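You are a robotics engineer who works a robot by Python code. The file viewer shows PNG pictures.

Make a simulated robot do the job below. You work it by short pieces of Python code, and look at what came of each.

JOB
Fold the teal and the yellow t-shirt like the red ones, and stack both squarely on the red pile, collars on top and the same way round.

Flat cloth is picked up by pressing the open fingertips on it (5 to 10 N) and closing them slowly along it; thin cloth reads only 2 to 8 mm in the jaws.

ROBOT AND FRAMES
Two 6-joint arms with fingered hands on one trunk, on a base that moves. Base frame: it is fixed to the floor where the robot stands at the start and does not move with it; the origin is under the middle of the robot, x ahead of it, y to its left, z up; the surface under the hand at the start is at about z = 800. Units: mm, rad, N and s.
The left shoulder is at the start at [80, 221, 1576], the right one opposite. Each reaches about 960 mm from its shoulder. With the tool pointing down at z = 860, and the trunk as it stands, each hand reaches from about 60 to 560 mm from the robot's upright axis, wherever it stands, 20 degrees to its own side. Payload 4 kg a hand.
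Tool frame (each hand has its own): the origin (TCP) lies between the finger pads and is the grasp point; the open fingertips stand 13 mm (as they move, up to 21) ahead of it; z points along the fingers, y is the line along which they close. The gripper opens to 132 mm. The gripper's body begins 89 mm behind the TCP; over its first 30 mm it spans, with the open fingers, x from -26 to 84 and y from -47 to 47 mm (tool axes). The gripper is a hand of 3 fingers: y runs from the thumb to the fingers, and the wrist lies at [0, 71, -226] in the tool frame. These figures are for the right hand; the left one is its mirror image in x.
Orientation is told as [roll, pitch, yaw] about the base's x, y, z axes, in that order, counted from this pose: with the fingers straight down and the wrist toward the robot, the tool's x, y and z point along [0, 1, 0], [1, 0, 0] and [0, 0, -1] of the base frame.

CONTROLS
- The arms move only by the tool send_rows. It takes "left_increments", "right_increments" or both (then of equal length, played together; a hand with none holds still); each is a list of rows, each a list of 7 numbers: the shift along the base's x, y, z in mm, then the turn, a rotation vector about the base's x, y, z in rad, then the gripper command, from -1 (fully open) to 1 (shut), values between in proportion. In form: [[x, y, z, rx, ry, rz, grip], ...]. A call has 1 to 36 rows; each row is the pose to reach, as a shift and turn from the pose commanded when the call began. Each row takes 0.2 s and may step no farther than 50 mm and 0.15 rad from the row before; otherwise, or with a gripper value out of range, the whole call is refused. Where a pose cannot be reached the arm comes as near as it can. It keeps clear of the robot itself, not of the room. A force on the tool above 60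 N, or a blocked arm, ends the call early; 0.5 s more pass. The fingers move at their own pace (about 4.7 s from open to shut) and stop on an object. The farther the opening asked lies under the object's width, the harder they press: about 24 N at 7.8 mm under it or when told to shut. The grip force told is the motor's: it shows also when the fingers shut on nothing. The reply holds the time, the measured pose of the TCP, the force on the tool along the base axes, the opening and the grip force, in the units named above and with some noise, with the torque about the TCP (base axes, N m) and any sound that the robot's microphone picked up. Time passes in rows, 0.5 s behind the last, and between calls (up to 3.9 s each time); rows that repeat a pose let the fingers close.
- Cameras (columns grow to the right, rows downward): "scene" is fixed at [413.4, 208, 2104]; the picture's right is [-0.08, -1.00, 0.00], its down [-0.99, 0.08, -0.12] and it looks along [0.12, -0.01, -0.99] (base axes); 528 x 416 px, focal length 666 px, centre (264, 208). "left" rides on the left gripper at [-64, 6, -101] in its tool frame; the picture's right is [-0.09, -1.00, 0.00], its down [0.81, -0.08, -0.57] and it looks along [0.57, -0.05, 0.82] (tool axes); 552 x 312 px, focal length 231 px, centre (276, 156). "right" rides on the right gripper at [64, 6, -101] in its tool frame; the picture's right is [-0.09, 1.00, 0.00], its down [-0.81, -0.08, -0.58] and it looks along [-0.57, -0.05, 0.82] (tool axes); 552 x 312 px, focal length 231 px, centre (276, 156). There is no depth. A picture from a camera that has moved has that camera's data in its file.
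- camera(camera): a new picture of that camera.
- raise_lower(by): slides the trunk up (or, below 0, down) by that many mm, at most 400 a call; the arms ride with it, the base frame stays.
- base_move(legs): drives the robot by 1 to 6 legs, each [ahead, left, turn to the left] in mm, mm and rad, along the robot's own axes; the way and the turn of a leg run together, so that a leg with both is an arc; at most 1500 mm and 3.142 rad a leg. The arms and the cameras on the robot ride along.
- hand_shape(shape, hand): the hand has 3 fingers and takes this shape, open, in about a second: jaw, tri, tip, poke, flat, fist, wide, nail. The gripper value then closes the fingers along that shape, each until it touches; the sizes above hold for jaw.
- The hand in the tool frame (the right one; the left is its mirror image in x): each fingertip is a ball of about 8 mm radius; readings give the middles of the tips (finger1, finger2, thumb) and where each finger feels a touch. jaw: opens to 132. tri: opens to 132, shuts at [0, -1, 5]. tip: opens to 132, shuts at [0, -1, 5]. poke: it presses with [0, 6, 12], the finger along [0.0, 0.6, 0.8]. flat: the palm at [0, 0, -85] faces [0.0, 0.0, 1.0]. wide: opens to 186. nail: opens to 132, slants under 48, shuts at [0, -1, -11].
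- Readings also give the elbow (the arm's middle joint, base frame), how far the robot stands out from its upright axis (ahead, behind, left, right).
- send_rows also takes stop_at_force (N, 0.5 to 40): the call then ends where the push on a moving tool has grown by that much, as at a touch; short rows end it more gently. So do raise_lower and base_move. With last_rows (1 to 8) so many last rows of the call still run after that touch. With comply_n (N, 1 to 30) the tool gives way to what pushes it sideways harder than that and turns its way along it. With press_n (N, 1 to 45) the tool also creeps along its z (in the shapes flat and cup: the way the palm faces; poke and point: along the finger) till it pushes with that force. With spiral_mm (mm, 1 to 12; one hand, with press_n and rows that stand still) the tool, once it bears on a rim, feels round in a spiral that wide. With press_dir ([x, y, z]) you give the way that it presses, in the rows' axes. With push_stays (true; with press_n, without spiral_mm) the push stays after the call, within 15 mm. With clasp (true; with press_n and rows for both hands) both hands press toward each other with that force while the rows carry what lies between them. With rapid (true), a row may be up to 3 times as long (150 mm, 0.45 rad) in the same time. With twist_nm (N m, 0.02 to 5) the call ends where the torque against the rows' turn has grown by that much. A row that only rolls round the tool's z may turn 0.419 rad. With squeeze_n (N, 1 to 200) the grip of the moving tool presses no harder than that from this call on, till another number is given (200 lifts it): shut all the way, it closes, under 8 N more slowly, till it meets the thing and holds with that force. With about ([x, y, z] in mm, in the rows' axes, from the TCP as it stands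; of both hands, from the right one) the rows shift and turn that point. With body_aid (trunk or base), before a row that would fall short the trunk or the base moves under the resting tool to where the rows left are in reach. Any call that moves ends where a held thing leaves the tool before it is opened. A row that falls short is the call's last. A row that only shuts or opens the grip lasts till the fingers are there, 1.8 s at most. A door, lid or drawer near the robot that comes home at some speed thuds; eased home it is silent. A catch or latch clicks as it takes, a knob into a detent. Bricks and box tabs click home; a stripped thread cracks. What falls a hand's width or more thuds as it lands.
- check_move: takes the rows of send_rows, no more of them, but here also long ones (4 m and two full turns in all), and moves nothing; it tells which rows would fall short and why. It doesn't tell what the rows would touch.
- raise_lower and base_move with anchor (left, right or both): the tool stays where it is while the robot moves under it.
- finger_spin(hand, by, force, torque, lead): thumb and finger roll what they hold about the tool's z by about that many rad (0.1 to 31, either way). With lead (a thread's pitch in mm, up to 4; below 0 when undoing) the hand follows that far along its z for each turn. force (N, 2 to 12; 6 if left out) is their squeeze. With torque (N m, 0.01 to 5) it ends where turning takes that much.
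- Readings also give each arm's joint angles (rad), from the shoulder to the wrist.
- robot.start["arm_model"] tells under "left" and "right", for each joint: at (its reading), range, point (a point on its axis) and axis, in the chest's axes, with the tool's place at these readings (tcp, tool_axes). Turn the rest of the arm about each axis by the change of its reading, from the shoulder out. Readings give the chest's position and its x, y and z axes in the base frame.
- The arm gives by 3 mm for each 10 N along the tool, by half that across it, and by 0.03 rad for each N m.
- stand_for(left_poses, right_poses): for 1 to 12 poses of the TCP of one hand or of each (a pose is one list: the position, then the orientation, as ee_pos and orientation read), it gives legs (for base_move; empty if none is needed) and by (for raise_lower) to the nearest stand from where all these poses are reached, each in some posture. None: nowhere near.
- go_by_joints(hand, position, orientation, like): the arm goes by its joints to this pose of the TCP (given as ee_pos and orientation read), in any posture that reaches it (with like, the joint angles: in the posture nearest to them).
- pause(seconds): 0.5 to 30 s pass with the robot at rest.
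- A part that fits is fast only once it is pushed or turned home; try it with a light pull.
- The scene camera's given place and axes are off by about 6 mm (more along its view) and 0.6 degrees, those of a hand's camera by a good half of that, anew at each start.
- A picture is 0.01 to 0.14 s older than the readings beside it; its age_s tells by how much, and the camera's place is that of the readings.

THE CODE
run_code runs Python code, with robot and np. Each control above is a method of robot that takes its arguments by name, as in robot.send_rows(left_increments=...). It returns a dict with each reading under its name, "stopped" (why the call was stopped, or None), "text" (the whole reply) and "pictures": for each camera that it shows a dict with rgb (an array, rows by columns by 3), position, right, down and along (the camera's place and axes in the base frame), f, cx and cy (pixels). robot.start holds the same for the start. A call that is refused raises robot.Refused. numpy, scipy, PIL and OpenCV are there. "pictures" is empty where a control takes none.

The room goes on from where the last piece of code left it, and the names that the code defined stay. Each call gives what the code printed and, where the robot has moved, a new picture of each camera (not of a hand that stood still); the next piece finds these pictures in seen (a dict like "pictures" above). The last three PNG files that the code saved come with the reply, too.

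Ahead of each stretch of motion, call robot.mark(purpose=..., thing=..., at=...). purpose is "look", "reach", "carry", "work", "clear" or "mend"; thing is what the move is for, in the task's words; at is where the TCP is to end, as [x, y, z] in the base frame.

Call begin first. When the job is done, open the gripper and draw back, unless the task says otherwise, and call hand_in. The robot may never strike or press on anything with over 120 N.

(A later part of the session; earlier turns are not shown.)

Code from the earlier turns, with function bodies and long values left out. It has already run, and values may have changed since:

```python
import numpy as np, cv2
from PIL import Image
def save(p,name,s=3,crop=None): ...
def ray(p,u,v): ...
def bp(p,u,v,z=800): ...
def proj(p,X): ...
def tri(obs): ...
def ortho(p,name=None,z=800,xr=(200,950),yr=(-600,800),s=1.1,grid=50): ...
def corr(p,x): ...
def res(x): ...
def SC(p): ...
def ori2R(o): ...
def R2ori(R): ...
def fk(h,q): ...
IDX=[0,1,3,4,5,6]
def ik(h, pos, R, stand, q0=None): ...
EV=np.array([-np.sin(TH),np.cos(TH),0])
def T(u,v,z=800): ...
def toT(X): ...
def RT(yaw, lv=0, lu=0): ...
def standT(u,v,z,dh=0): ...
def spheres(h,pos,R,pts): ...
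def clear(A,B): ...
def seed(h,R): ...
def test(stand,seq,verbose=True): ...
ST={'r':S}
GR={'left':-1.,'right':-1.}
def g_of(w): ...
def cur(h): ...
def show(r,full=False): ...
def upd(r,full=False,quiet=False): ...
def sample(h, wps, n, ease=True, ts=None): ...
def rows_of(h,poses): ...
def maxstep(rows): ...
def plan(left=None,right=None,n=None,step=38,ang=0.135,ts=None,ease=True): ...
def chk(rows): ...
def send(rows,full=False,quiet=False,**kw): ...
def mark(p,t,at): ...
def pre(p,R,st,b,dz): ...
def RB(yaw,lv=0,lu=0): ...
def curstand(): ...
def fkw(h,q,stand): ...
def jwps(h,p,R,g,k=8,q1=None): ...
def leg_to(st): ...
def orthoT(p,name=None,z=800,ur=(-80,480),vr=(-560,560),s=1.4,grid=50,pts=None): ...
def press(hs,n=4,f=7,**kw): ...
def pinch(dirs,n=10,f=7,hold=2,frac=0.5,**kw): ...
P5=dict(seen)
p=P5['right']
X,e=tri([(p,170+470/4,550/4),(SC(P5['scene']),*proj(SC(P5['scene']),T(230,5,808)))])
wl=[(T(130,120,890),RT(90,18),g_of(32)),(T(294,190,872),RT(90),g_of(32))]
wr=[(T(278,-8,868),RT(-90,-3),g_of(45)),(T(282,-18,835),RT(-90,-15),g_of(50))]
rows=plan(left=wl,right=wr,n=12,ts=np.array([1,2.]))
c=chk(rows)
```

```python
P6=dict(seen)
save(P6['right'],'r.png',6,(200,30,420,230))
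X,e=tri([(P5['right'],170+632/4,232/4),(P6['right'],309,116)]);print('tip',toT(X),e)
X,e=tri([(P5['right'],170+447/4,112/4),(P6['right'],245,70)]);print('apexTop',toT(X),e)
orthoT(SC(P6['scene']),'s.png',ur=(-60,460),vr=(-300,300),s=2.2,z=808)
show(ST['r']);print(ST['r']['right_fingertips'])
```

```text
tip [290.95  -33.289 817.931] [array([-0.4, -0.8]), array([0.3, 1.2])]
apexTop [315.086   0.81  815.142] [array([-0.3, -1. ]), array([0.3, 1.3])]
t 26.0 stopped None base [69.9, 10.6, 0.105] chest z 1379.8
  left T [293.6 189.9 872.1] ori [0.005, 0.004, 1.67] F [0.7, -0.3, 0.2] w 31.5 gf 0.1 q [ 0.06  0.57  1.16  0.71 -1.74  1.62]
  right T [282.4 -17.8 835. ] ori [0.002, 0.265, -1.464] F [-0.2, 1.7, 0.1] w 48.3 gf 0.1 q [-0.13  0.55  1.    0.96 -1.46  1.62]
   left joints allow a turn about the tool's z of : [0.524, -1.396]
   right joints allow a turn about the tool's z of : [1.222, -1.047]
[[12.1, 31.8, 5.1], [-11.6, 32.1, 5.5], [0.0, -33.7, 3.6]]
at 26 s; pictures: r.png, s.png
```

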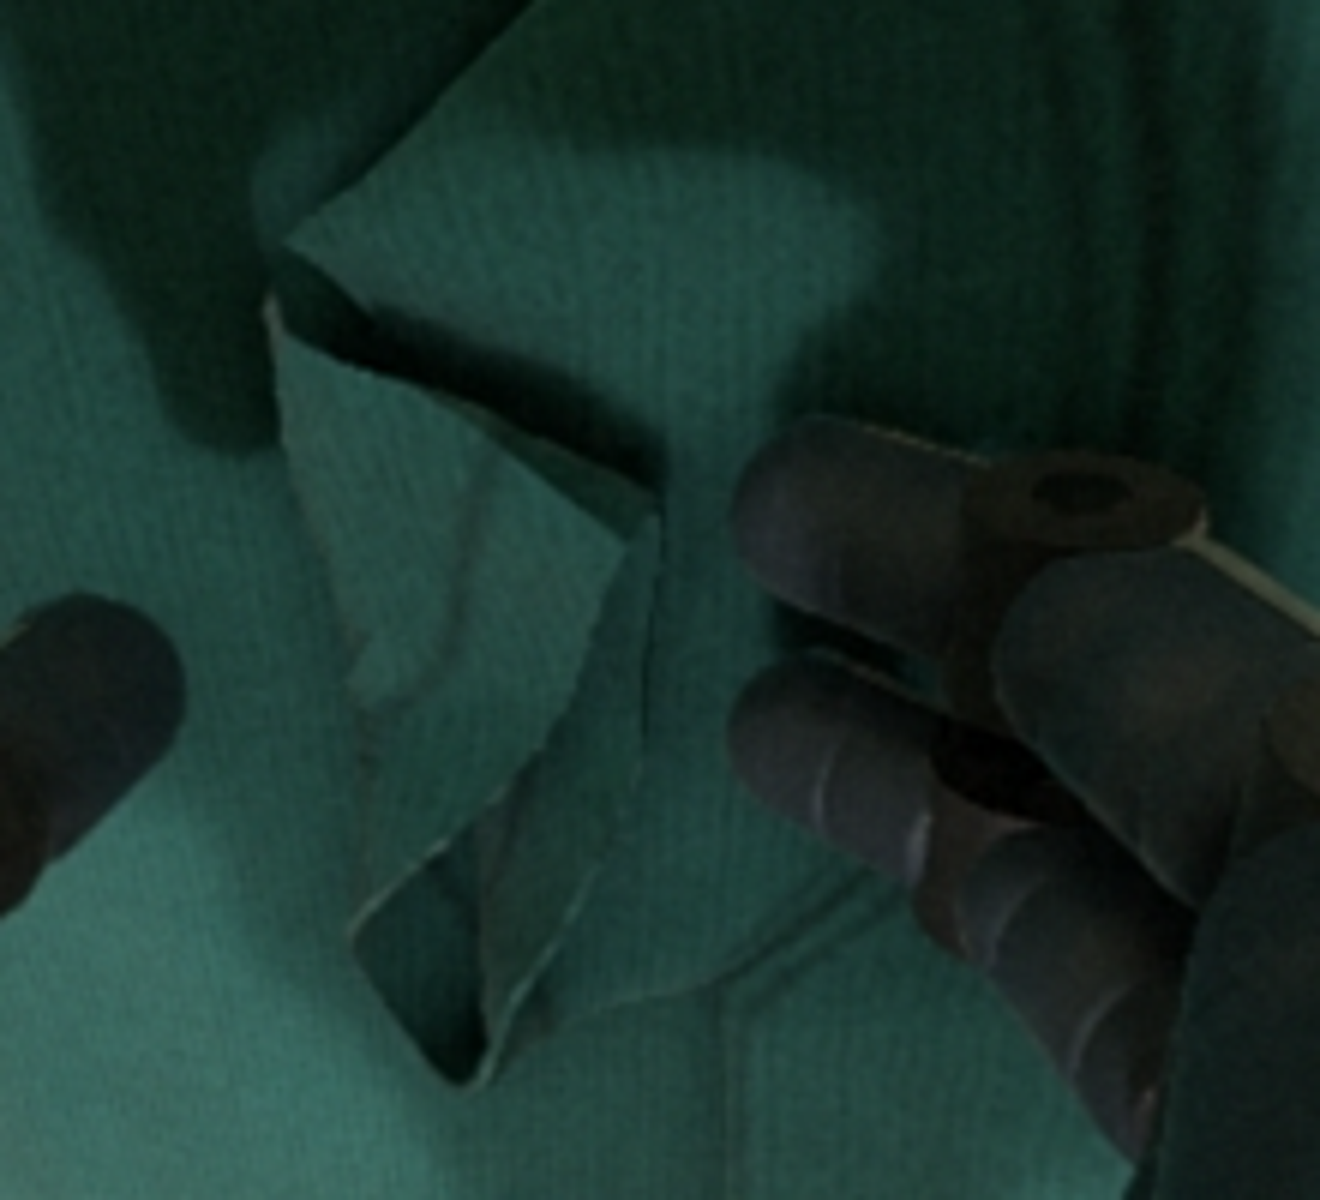

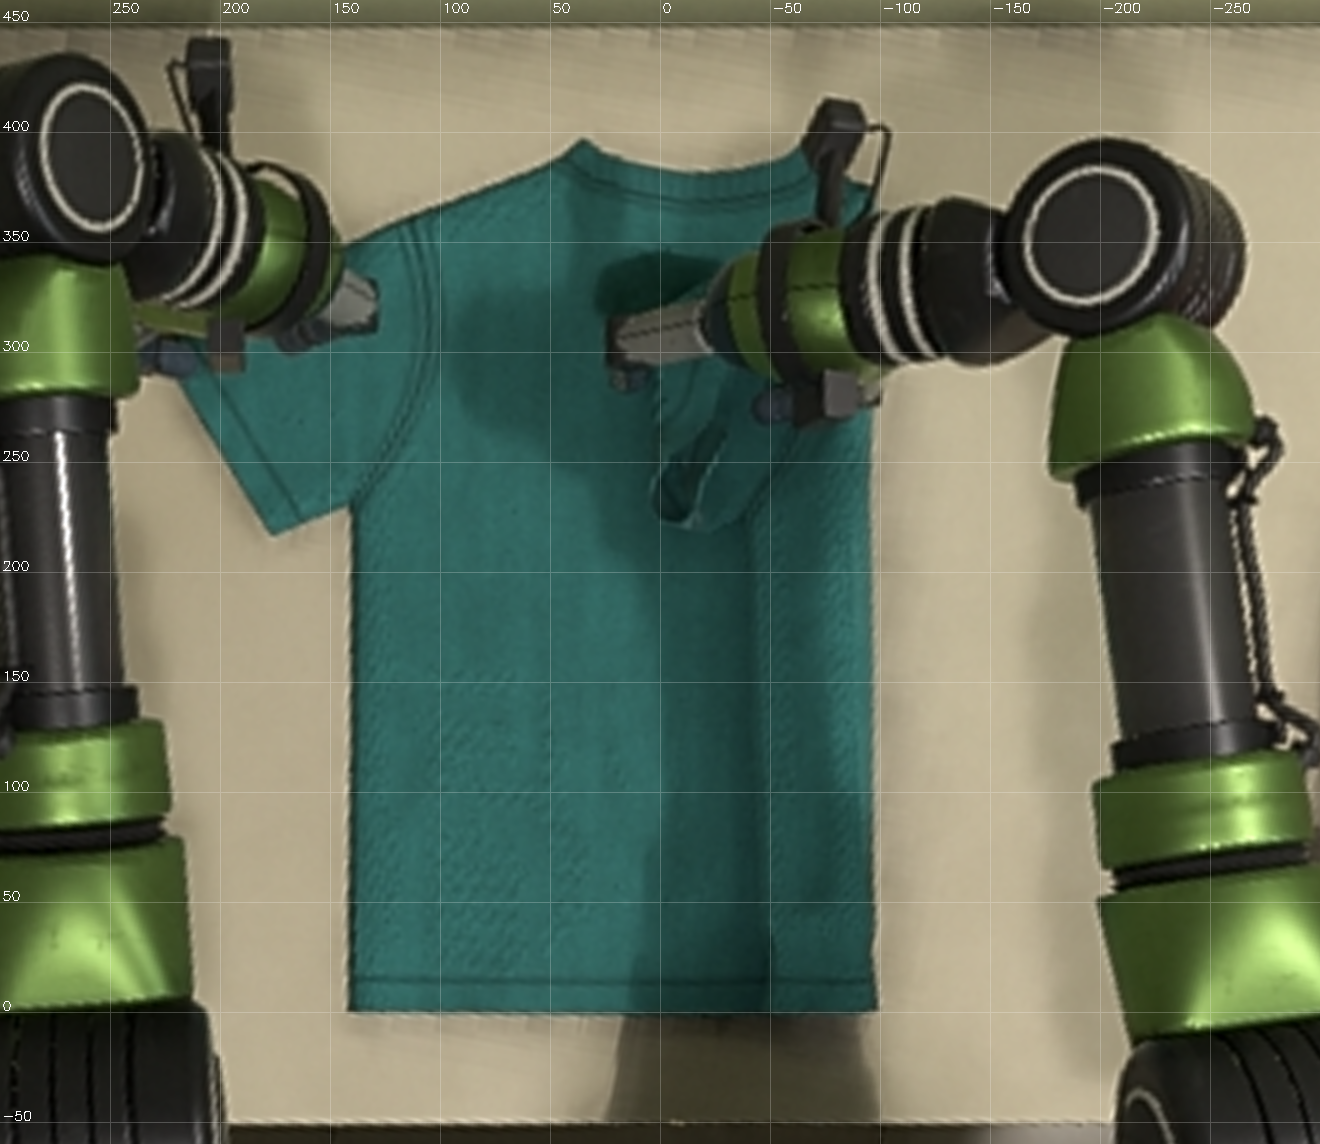

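```python
mark('mend','teal t-shirt, right sleeve tip',T(282,45,833))
rows=plan(right=[(T(282,-10,832.5),RT(-90,-15),g_of(50)),(T(282,42,833),RT(-90,-15),g_of(50))],n=7)
r=send(rows)
```

```text
t 27.8 stopped None base [69.9, 10.6, 0.105] chest z 1379.8
  left T [293.4 190.  871.8] ori [0.004, 0.004, 1.672] F [0.7, -0.4, 0.3] w 31.5 gf 0.0 q [ 0.07  0.57  1.16  0.71 -1.73  1.62]
  right T [281.8  42.3 833.2] ori [-0.003, 0.257, -1.464] F [-0.7, 0.8, -0.2] w 48.3 gf 0.1 q [-0.23  0.59  0.93  0.95 -1.36  1.66]
   right joints allow a turn about the tool's z of : [1.047, -0.698]
at 28 s; pictures: scene, right
```

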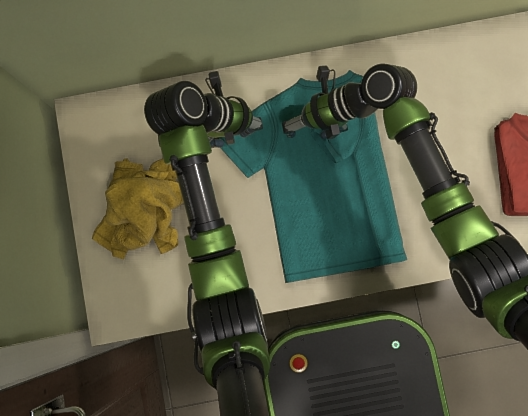

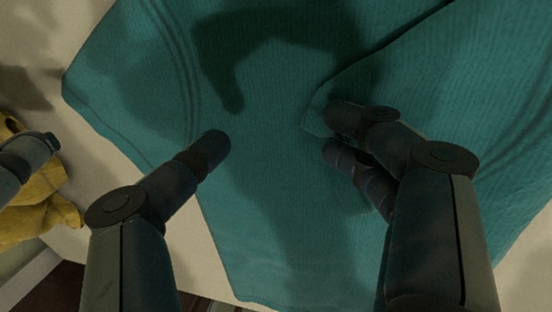

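```python
print(toT(bp(P6['left'],228,87,806)),toT(bp(P6['left'],283,179,805)))
mark('reach','teal t-shirt, left hem corner and sleeve',T(22,116,840))
wr=[(T(278,62,845),RT(-90,-13),g_of(45)),(T(170,95,885),RT(-90,-6),g_of(33)),(T(40,115,868),RT(-90),g_of(27)),(T(22,116,842),RT(-90),g_of(27))]
wl=[(T(294,190.3,868),RT(90),g_of(32)),(T(294,191,860),RT(90),g_of(28)),(T(294,192,850),RT(90),g_of(27)),(T(294,192,842),RT(90),g_of(27))]
rows=plan(left=wl,right=wr,n=13,ts=np.array([30,150,285,320.]))
c=chk(rows)
if 'short' not in c['text']: r=send(rows)
```

```text
[298.083 225.726 806.   ] [212.146 176.191 805.   ]
rows [13, 13] check: every row is in reach
left fingertips at the last pose, as now bent (base frame): [[715.0, 291.0, 838.0], [692.0, 288.0, 838.0], [709.0, 241.0, 838.0]]
right fingertips at the last pose, as now bent (base frame): [[458.0, 131.0, 837.0], [434.0, 128.0, 837.0], [439.0, 195.0, 838.0]]
t 30.9 stopped None base [69.9, 10.6, 0.105] chest z 1379.8
  left T [294.6 191.9 842.2] ori [-0.003, -0.002, 1.679] F [0.9, -0.7, 0.3] w 28.2 gf 0.1 q [ 0.07  0.56  1.08  0.7  -1.66  1.56]
  right T [ 21.7 115.8 842. ] ori [0.002, 0.005, -1.468] F [0.5, 1.0, -0.3] w 28.8 gf 0.0 q [-0.71  0.06  1.79  0.52 -1.38  2.3 ]
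   left joints allow a turn about the tool's z of : [4.538, -1.396]
   right joints allow a turn about the tool's z of : [0.524, -1.047]
at 31 s; pictures: scene, right, left
```

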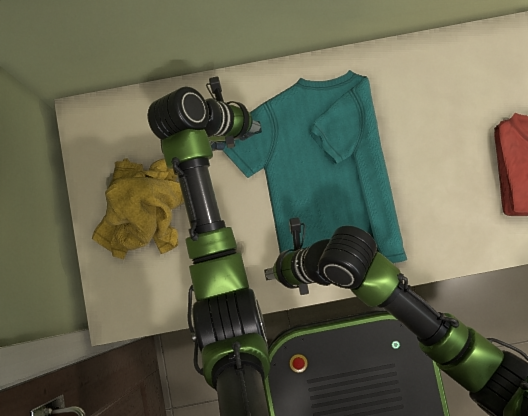

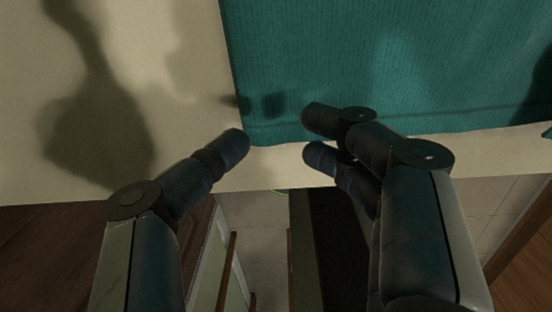

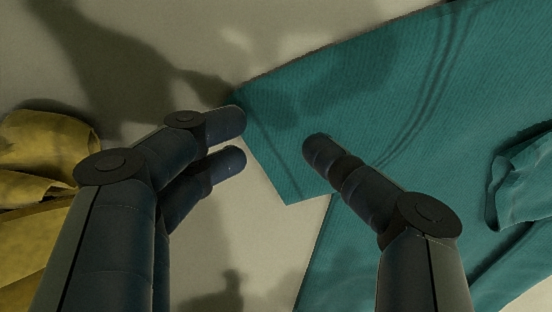

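```python
P7=dict(seen)
orthoT(SC(P7['scene']),'s.png',ur=(-60,460),vr=(-300,300),s=2.2,z=808)
orthoT(P7['left'],'l.png',ur=(180,360),vr=(100,280),s=4,z=806,grid=20)
orthoT(P7['right'],'r.png',ur=(-40,100),vr=(20,200),s=4,z=806,grid=20)
```

```text
at 31 s; pictures: s.png, l.png, r.png
```

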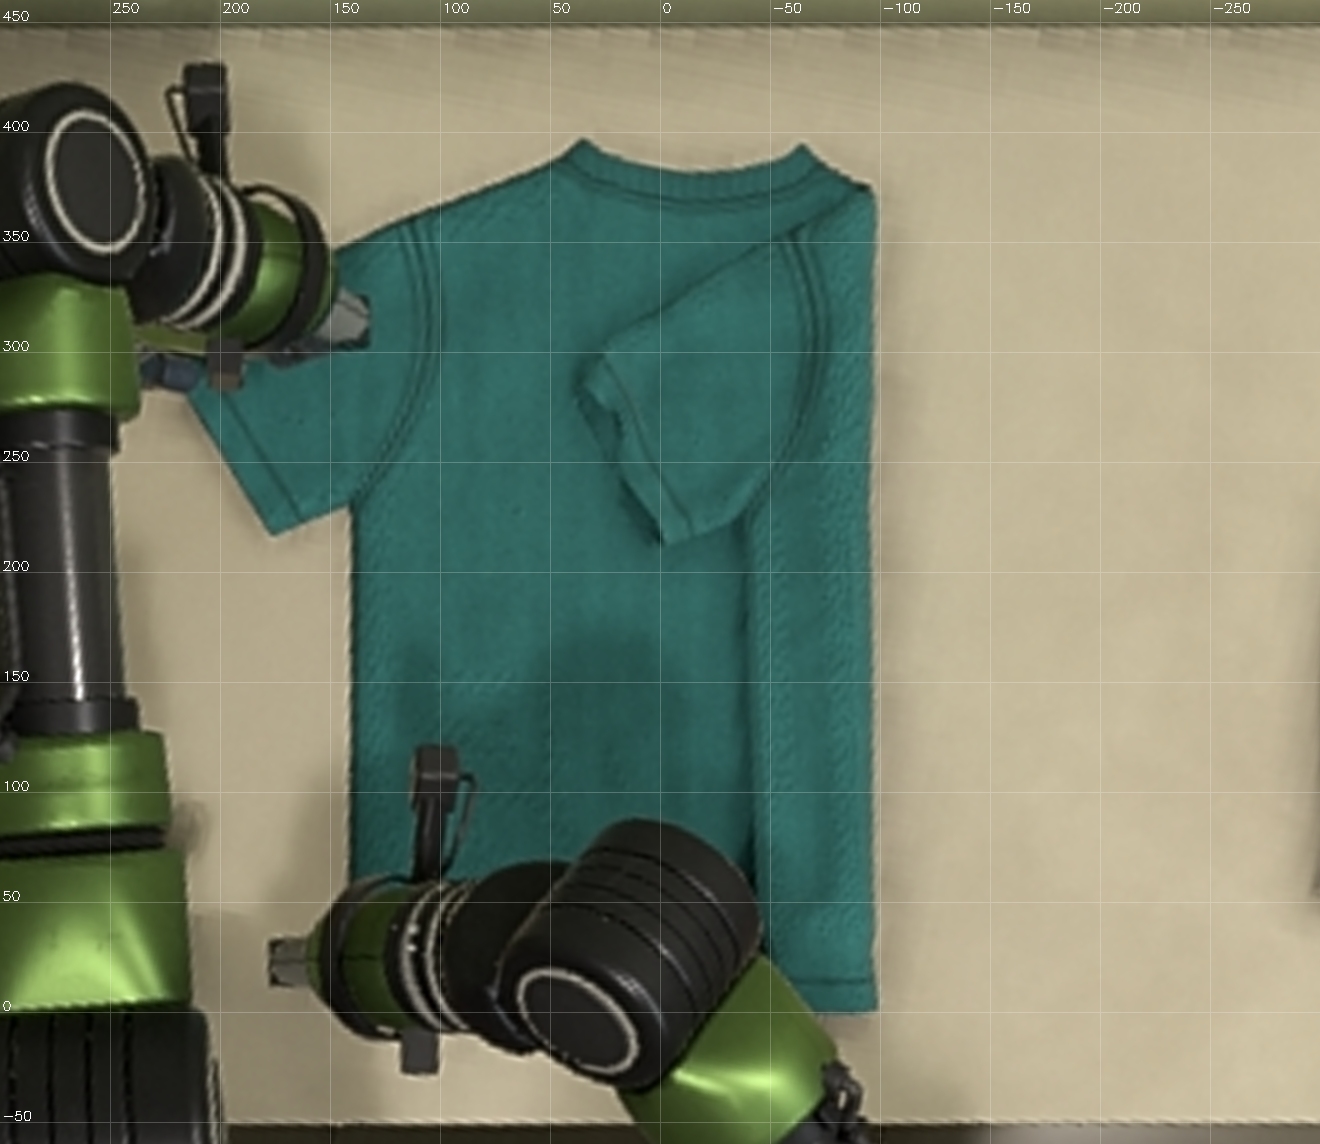

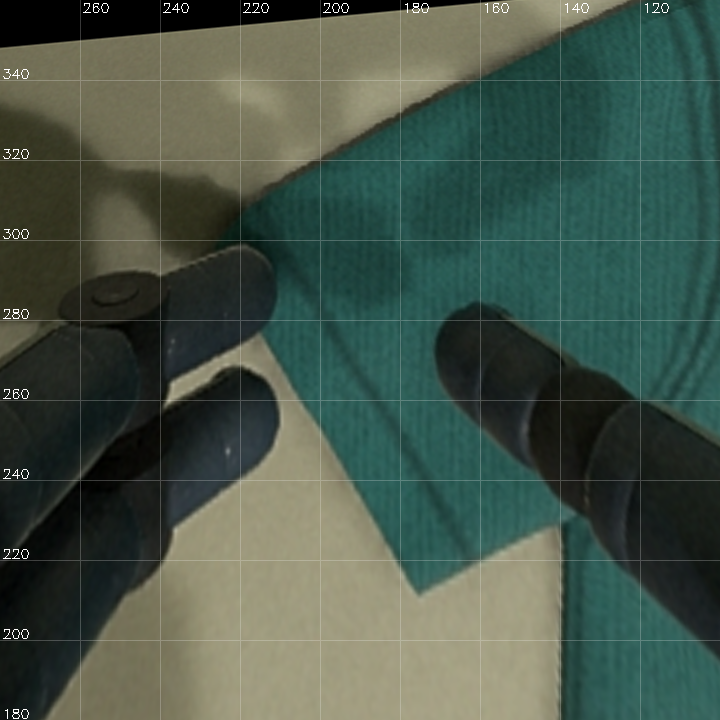

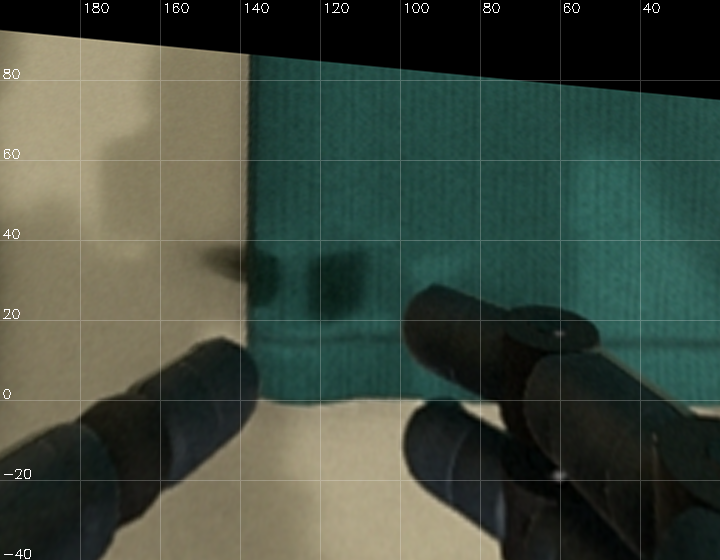

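```python
def pinch(dirs,n=10,f=7,hold=2,frac=0.5,lead=0,**kw):
    rows={}
    for h,d in dirs.items():
        w0=ST['r'][h+'_grip_width'];g0=GR[h];R=[]
        for i in [0]*lead+list(range(1,n+1))+[n]*hold:
            t=i/n;s=np.array(d,float)*frac*(w0-4)*t
            R.append([float(s[0]),float(s[1]),float(s[2]),0,0,0,float(g0+(1-g0)*t)])
        rows[h]=R
    return send(rows,press_n=f,**kw)
mark('reach','teal t-shirt, left hem corner and sleeve',T(294,192,815))
r=send(plan(left=[(T(294,192,820),RT(90),GR['left'])],right=[(T(22,113.5,820),RT(-90),GR['right'])],n=3),quiet=True)
mark('work','teal t-shirt, pinch left hem corner and sleeve',T(294,180,813))
r=pinch({'left':-EV,'right':-EV},n=9,lead=4)
P8=dict(seen)
```

```text
t 35.3 stopped None base [69.9, 10.6, 0.105] chest z 1379.8
  left T [294.1 180.5 813.2] ori [-0.005, -0.003, 1.679] F [0.0, 1.5, 6.6] w 7.8 gf 24.2 q [ 0.05  0.58  0.97  0.69 -1.57  1.52]
  right T [ 22.4 101.7 812.7] ori [0.0, -0.002, -1.47] F [-1.1, 1.8, 6.7] w 9.0 gf 24.1 q [-0.68  0.04  1.74  0.54 -1.33  2.24]
   left_mean force : [0.31, 1.9, 7.28]
   right_mean force : [-0.67, 2.03, 6.51]
   left joints allow a turn about the tool's z of : [0.873, -1.396]
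   right joints allow a turn about the tool's z of : [0.524, -1.047]
at 35 s; pictures: scene, right, left
```

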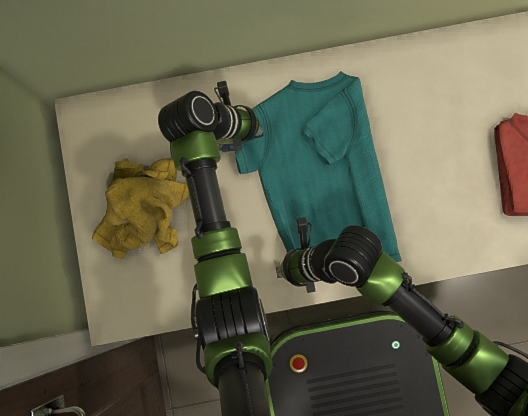

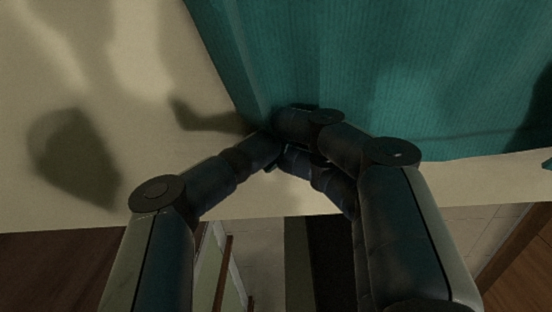

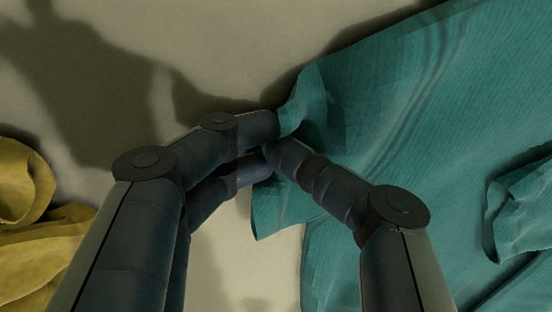

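```python
orthoT(SC(P8['scene']),'s.png',ur=(-60,460),vr=(-300,300),s=2.2,z=808)
```

```text
at 35 s; pictures: s.png
```

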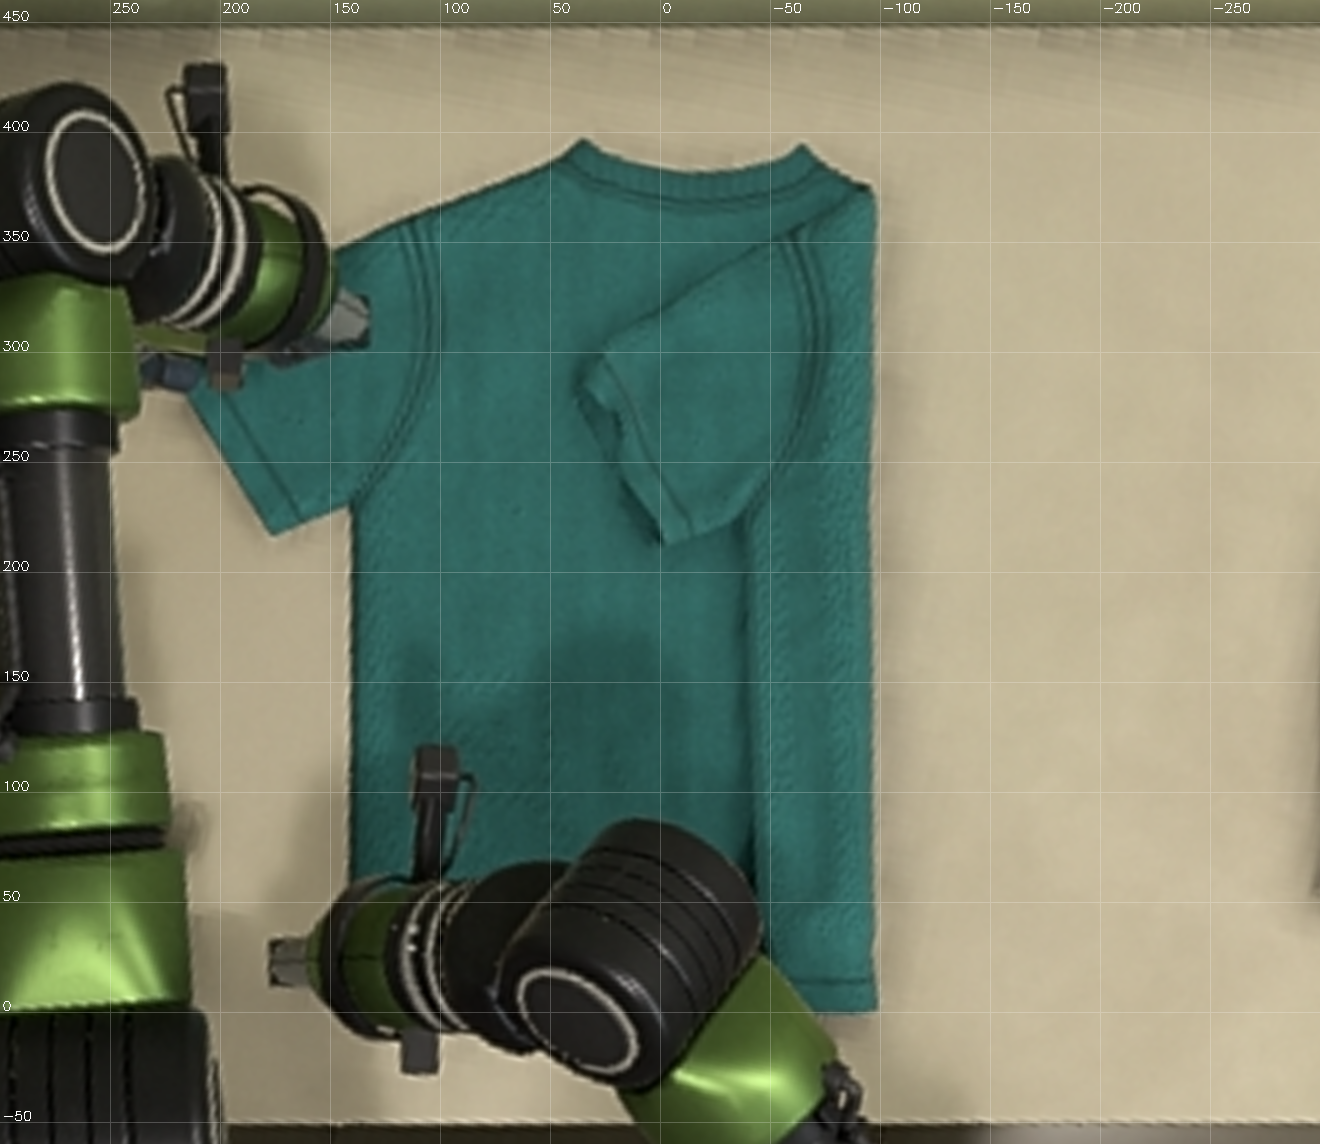

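```python
P8=dict(seen)
orthoT(SC(P8['scene']),'s.png',ur=(-60,460),vr=(-300,300),s=2.2,z=808)
```

```text
at 35 s; pictures: s.png
```

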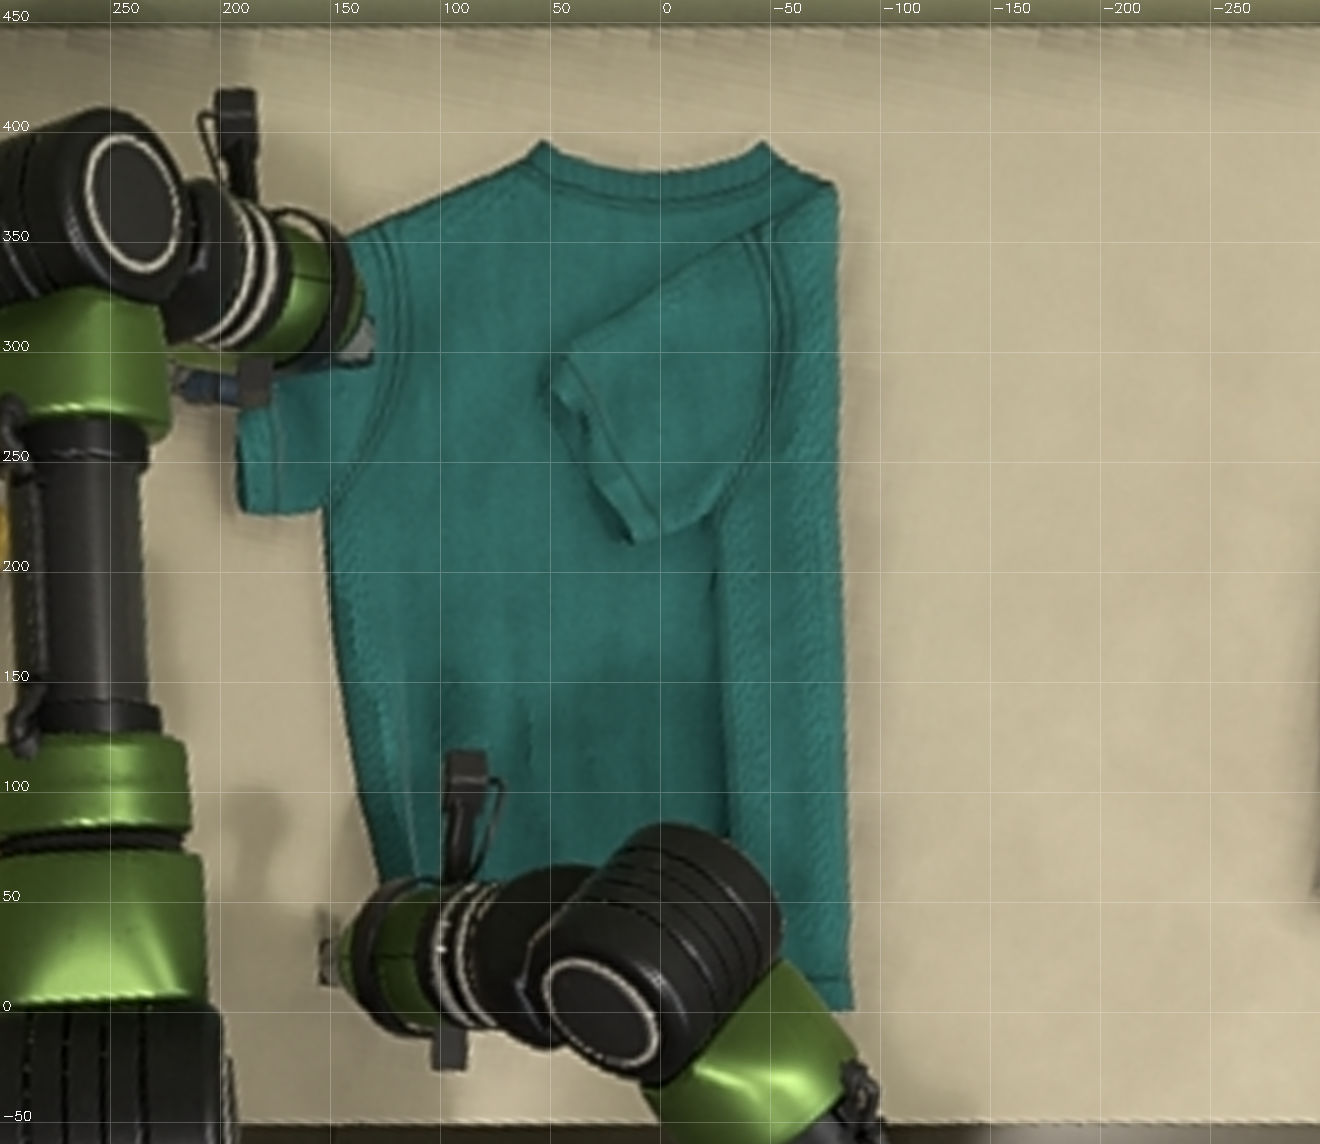

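```python
mark('work','teal t-shirt, fold left side in',T(294,-3,838))
wr=[(T(22,95,831),RT(-90,-8),1),(T(22,81,843),RT(-90,-20),1),(T(22,65,843),RT(-90,-33),1),(T(22,54,832),RT(-90,-45),1)]
wl=[(T(294,153,867),RT(90,-5),1),(T(294,89,890),RT(90,-15),1),(T(293,30,873),RT(90,-28),1),(T(292,-2,840),RT(90,-38),1)]
rows=plan(left=wl,right=wr,n=16,ts=np.array([1,2,3,4.]))
c=chk(rows)
if 'short' not in c['text']: r=send(rows)
```

```text
rows [16, 16] check: left hand would fall short: row 15, 16 (row 15: the arm is stretched; short by 6.0 mm and 0.017 rad; the last pose is in reach with the trunk moved by -50.0 mm; with body_aid the robot looks for a place from which the rows are in reach)
left fingertips at the last pose, as now bent (base frame): [[735.0, 80.0, 838.0], [711.0, 78.0, 839.0], [724.0, 69.0, 835.0]]
right fingertips at the last pose, as now bent (base frame): [[461.0, 98.0, 822.0], [438.0, 96.0, 822.0], [449.0, 103.0, 833.0]]
at 35 s; pictures: scene
```

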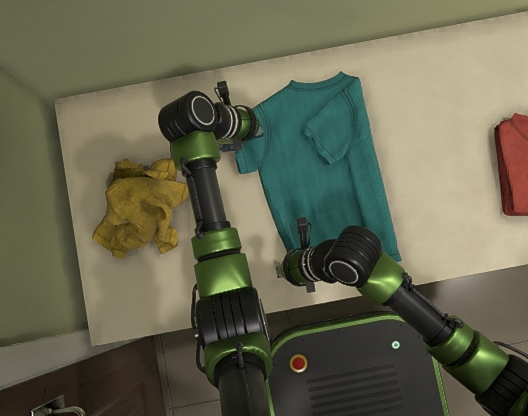

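```python
wl=[(T(294,153,867),RT(90,-5),1),(T(294,89,890),RT(90,-15,-2),1),(T(293,30,873),RT(90,-26,-4),1),(T(292,-2,840),RT(90,-33,-6),1)]
rows=plan(left=wl,right=wr,n=16,ts=np.array([1,2,3,4.]))
c=chk(rows)
if 'short' not in c['text']: r=send(rows)
```

```text
rows [16, 16] check: every row is in reach
left fingertips at the last pose, as now bent (base frame): [[735.0, 80.0, 839.0], [711.0, 79.0, 837.0], [724.0, 69.0, 835.0]]
right fingertips at the last pose, as now bent (base frame): [[461.0, 98.0, 822.0], [438.0, 96.0, 822.0], [449.0, 103.0, 833.0]]
t 39.6 stopped None base [69.9, 10.6, 0.105] chest z 1379.8
  left T [291.5  -1.9 836.7] ori [-0.11, -0.574, 1.702] F [0.3, 0.0, 0.2] w 6.9 gf 23.8 q [-0.48  0.76  0.73  0.07 -1.35  2.  ]
  right T [ 21.8  52.8 828.7] ori [0.002, 0.784, -1.463] F [-1.3, 0.7, -0.6] w 7.5 gf 24.6 q [-0.2  -0.17  1.66  1.49 -1.37  1.51]
   left joints allow a turn about the tool's z of : [0.349, -0.873]
   right joints allow a turn about the tool's z of : [1.222, -1.222]
at 40 s; pictures: scene, right, left
```

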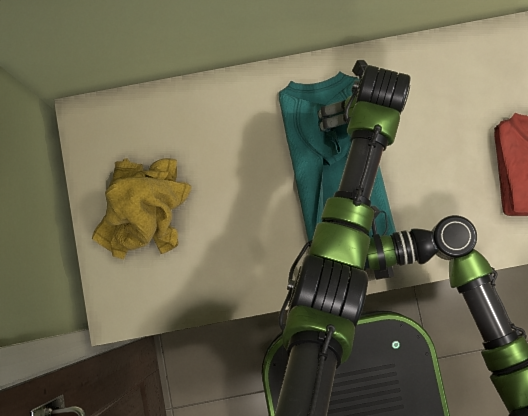

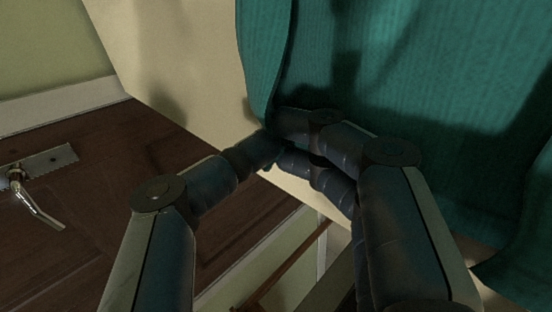

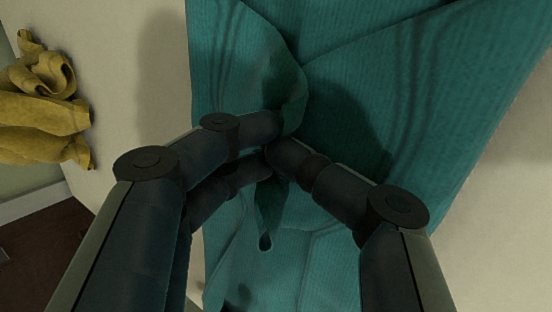

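```python
P9=dict(seen)
orthoT(SC(P9['scene']),'s.png',ur=(-60,460),vr=(-200,200),s=2.2,z=808)
orthoT(P9['left'],'l.png',ur=(0,400),vr=(-150,150),s=2.5,z=810,grid=20)
```

```text
at 40 s; pictures: s.png, l.png
```

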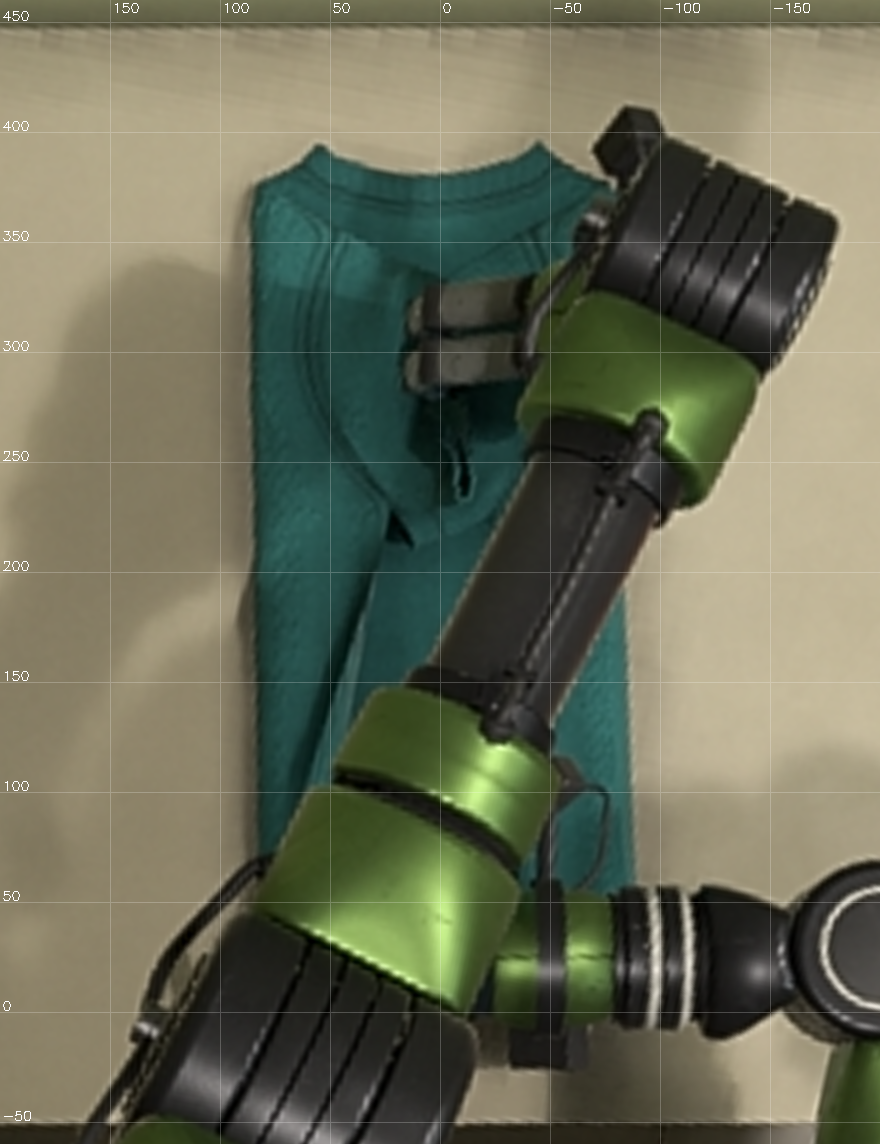

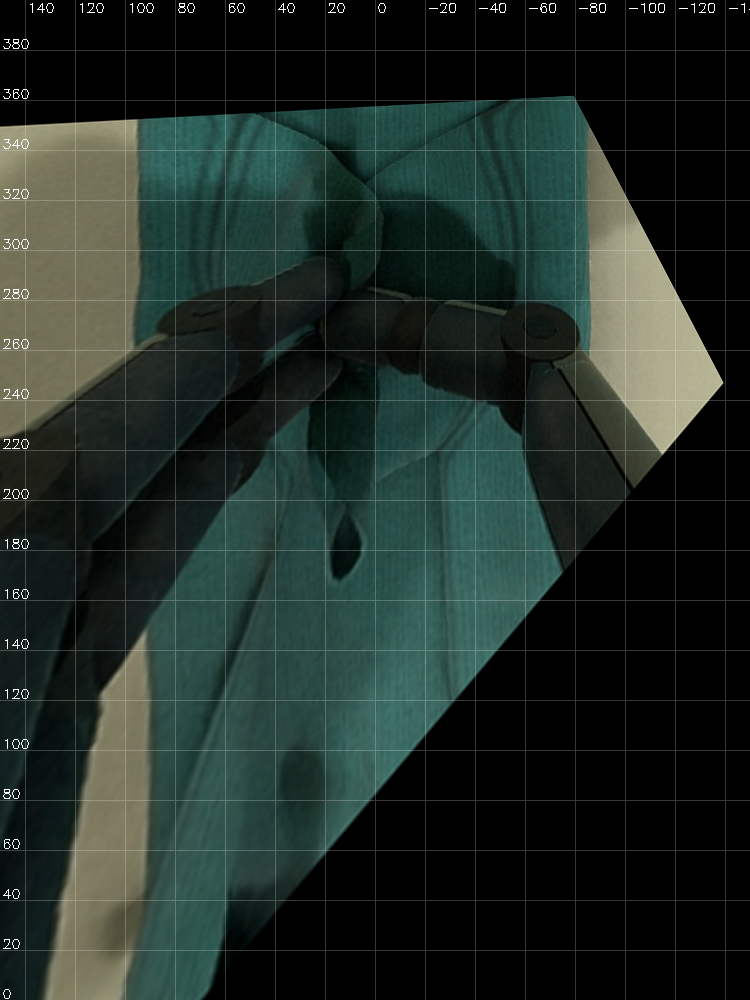

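```python
mark('clear','teal t-shirt, left flap',T(290,-70,838))
wr=[(T(22,51,831),RT(-90,-45),g_of(22)),(T(22,30,840),RT(-90,-45),g_of(30)),(T(40,-45,880),RT(-90,-30),g_of(36))]
wl=[(T(291,-7,839),RT(90,-18,-4),g_of(24)),(T(289,-14,839),RT(90,4,-1),g_of(46)),(T(287,-68,837),RT(90,10),g_of(50))]
rows=plan(left=wl,right=wr,n=15,ts=np.array([4,8,15.]),ease=False)
c=chk(rows)
if 'short' not in c['text']: r=send(rows)
```

```text
rows [15, 15] check: every row is in reach
left fingertips at the last pose, as now bent (base frame): [[737.0, 13.0, 833.0], [713.0, 10.0, 833.0], [726.0, 2.0, 838.0]]
right fingertips at the last pose, as now bent (base frame): [[490.0, 1.0, 874.0], [466.0, -1.0, 874.0], [477.0, 9.0, 883.0]]
t 43.2 stopped None base [69.9, 10.6, 0.105] chest z 1379.8
  left T [287.  -68.2 837.3] ori [0.003, 0.173, 1.681] F [1.2, -0.3, 0.0] w 48.9 gf 0.0 q [-0.31  0.66  0.86  0.86 -1.29  1.74]
  right T [ 40.1 -44.6 879.6] ori [-0.002, 0.529, -1.468] F [-1.1, 2.1, -0.7] w 35.1 gf 0.2 q [ 0.   -0.15  1.94  1.24 -1.65  1.77]
   left joints allow a turn about the tool's z of : [0.524, -1.047]
   right joints allow a turn about the tool's z of : [1.047, -0.524]
at 43 s; pictures: scene, right, left
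```

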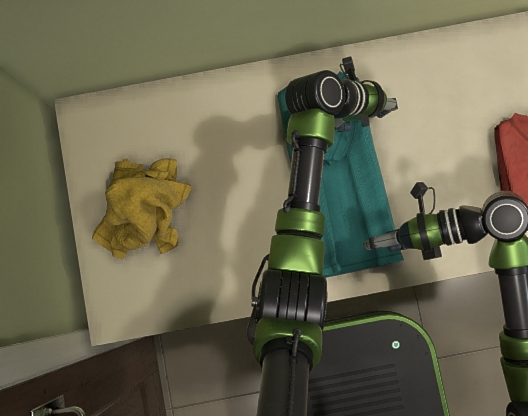

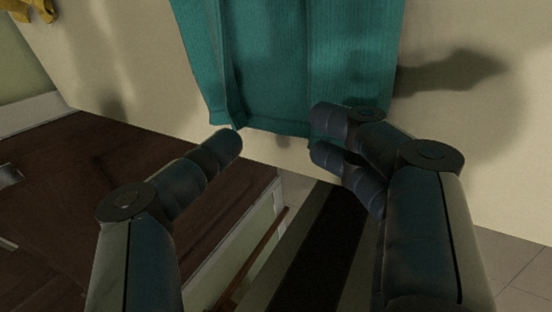

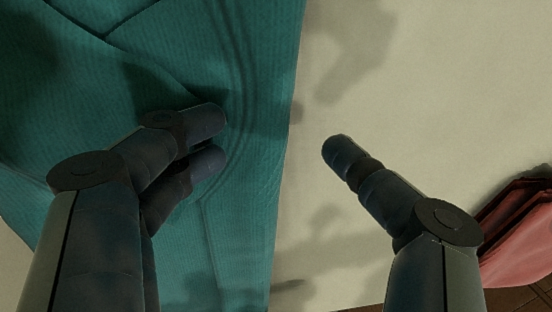

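```python
def simrows(seqs,verbose=True,every=1):
    s=curstand();q={h:np.array(ST['r'][h+'_joint angles']) for h in('left','right')}
    for k,ps in enumerate(seqs):
        sp={};txt=''
        for h in('left','right'):
            if h in ps:
                p,R=ps[h][:2];qq,e,pts=ik(h,p,R,s,q[h]);q[h]=qq
            else: p,R,pts=fkw(h,q[h],s);e=0
            sp[h]=spheres(h,p,R,pts)
            wall=450-(toT(sp[h][:,:3])[:,0]+sp[h][:,3]).max()
            txt+=f" {h[0]} e={e:.0f} q={np.round(q[h][IDX],2)} wall={wall:.0f} wr={toT(pts[5]).round()}"
        if k%every==0:print(k,txt,'clr %.0f'%clear(sp['left'],sp['right']))
def sym(u,v,z,lv,lu,vc=0,yaw=90): return {'left':(T(u,vc+v,z),RT(yaw,lv,lu)),'right':(T(u,vc-v,z),RT(-yaw,-lv,lu))}
simrows([sym(250,70,900,10,-5),sym(355,62,860,10,-10),sym(355,62,818,10,-10),sym(355,50,818,10,-10),sym(310,52,920,12,-12),sym(190,52,960,14,-25),sym(80,52,920,14,-40),sym(20,52,850,14,-50),sym(20,52,840,14,-60),sym(-10,70,860,14,-60)])
```

```text
0  l e=0 q=[-0.09  0.39  1.47  0.86 -1.63  1.79] wall=125 wr=[ 231.  179. 1109.] r e=0 q=[-0.07  0.39  1.47  0.87 -1.64  1.78] wall=125 wr=[ 231. -179. 1109.] clr 84
1  l e=0 q=[-0.09  0.67  0.89  0.87 -1.37  1.49] wall=30 wr=[ 317.  171. 1067.] r e=0 q=[-0.08  0.66  0.89  0.88 -1.38  1.49] wall=30 wr=[ 317. -171. 1067.] clr 68
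2  l e=0 q=[-0.09  0.71  0.69  0.91 -1.27  1.37] wall=30 wr=[ 317.  171. 1025.] r e=0 q=[-0.08  0.7   0.7   0.9  -1.28  1.36] wall=30 wr=[ 317. -171. 1025.] clr 68
3  l e=0 q=[-0.11  0.71  0.68  0.91 -1.25  1.38] wall=30 wr=[ 317.  159. 1025.] r e=0 q=[-0.1   0.71  0.69  0.91 -1.26  1.37] wall=30 wr=[ 317. -159. 1025.] clr 44
4  l e=0 q=[-0.1   0.49  1.34  0.88 -1.51  1.69] wall=79 wr=[ 265.  168. 1121.] r e=0 q=[-0.09  0.49  1.34  0.88 -1.52  1.68] wall=79 wr=[ 265. -168. 1121.] clr 53
5  l e=0 q=[-0.13  0.08  1.99  0.87 -1.48  1.73] wall=226 wr=[  99.  174. 1141.] r e=0 q=[-0.11  0.08  1.99  0.88 -1.49  1.72] wall=226 wr=[  99. -173. 1141.] clr 57
6  l e=0 q=[-0.24 -0.39  2.22  0.87 -1.07  1.41] wall=352 wr=[ -58.  171. 1071.] r e=0 q=[-0.2  -0.4   2.23  0.89 -1.1   1.38] wall=352 wr=[ -58. -171. 1071.] clr 55
7  l e=0 q=[-0.39 -0.61  2.07  1.14 -0.63  0.92] wall=412 wr=[-144.  169.  974.] r e=0 q=[-0.33 -0.62  2.07  1.17 -0.68  0.88] wall=412 wr=[-144. -169.  974.] clr 54
8  l e=0 q=[-0.47 -0.63  1.95  1.54 -0.45  0.41] wall=412 wr=[-165.  166.  933.] r e=0 q=[-0.41 -0.64  1.95  1.54 -0.51  0.4 ] wall=412 wr=[-165. -166.  933.] clr 52
9  l e=0 q=[-0.44 -0.74  2.05  1.55 -0.47  0.39] wall=442 wr=[-195.  184.  953.] r e=0 q=[-0.36 -0.75  2.05  1.54 -0.56  0.38] wall=442 wr=[-195. -184.  953.] clr 88
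at 43 s; pictures: none, as the robot has not moved
```

```python
mark('reach','teal t-shirt, shoulders',T(355,64,862))
wl=[(T(292,-62,868),RT(90,10,-2),g_of(46)),(T(325,35,885),RT(90,10,-7),g_of(38)),(T(354,64,865),RT(90,10,-10),g_of(34))]
wr=[(T(75,-65,892),RT(-90,-27,-1),g_of(35)),(T(220,-85,900),RT(-90,-17,-6),g_of(34)),(T(354,-60,865),RT(-90,-10,-10),g_of(34))]
rows=plan(left=wl,right=wr,n=14,ts=np.array([1.2,5,9.]))
c=chk(rows)
if 'short' not in c['text']: r=send(rows)
```

```text
rows [14, 14] check: every row is in reach
left fingertips at the last pose, as now bent (base frame): [[789.0, 177.0, 856.0], [765.0, 174.0, 853.0], [782.0, 111.0, 867.0]]
right fingertips at the last pose, as now bent (base frame): [[807.0, -2.0, 858.0], [784.0, -4.0, 853.0], [789.0, 48.0, 866.0]]
t 47.0 stopped None base [69.9, 10.6, 0.105] chest z 1379.8
  left T [354.1  64.9 864.6] ori [-0.173, 0.174, 1.66] F [1.1, -0.8, -0.2] w 36.9 gf 0.1 q [-0.08  0.65  0.94  0.87 -1.4   1.52]
  right T [353.8 -59.4 864.9] ori [0.175, 0.167, -1.447] F [0.0, 1.6, -0.4] w 33.6 gf 0.0 q [-0.09  0.65  0.94  0.86 -1.4   1.51]
   left joints allow a turn about the tool's z of : [0.873, -1.222]
   right joints allow a turn about the tool's z of : [1.222, -0.873]
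at 47 s; pictures: scene, right, left
```

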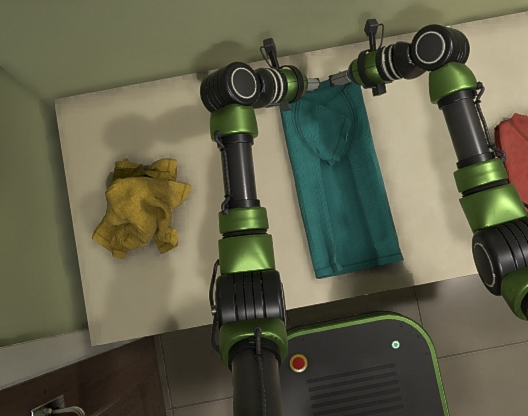

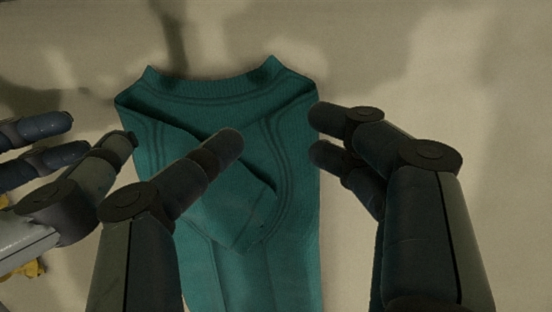

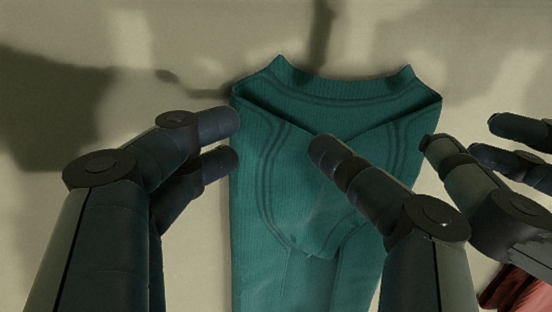

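```python
P10=dict(seen)
orthoT(SC(P10['scene']),'s.png',ur=(-60,460),vr=(-200,200),s=2.2,z=808)
a=orthoT(P10['left'],None,ur=(200,430),vr=(-120,120),s=3,z=810,grid=20);b_=orthoT(P10['right'],None,ur=(200,430),vr=(-120,120),s=3,z=810,grid=20)
Image.fromarray(np.hstack([a,b_])).save('l.png')
for n,l,rr in[('cornerL',(232,87),(114.5,98)),('cornerR',(442,97),(316,82)),('peakL',(279,54),(149,65)),('peakR',(410,64),(272,55))]:
    X,e=tri([(P10['left'],*l),(P10['right'],*rr)]);print(n,toT(X),e)
```

```text
cornerL [372.455  86.168 807.767] [array([0. , 0.3]), array([-0.1, -0.2])]
cornerR [375.535 -79.121 814.24 ] [array([ 0.9, -3. ]), array([-0.1,  3.7])]
peakL [395.167  53.012 797.638] [array([0. , 0.1]), array([-0. , -0.1])]
peakR [395.569 -49.196 804.564] [array([ 0.1, -0.3]), array([0. , 0.3])]
at 47 s; pictures: s.png, l.png
```

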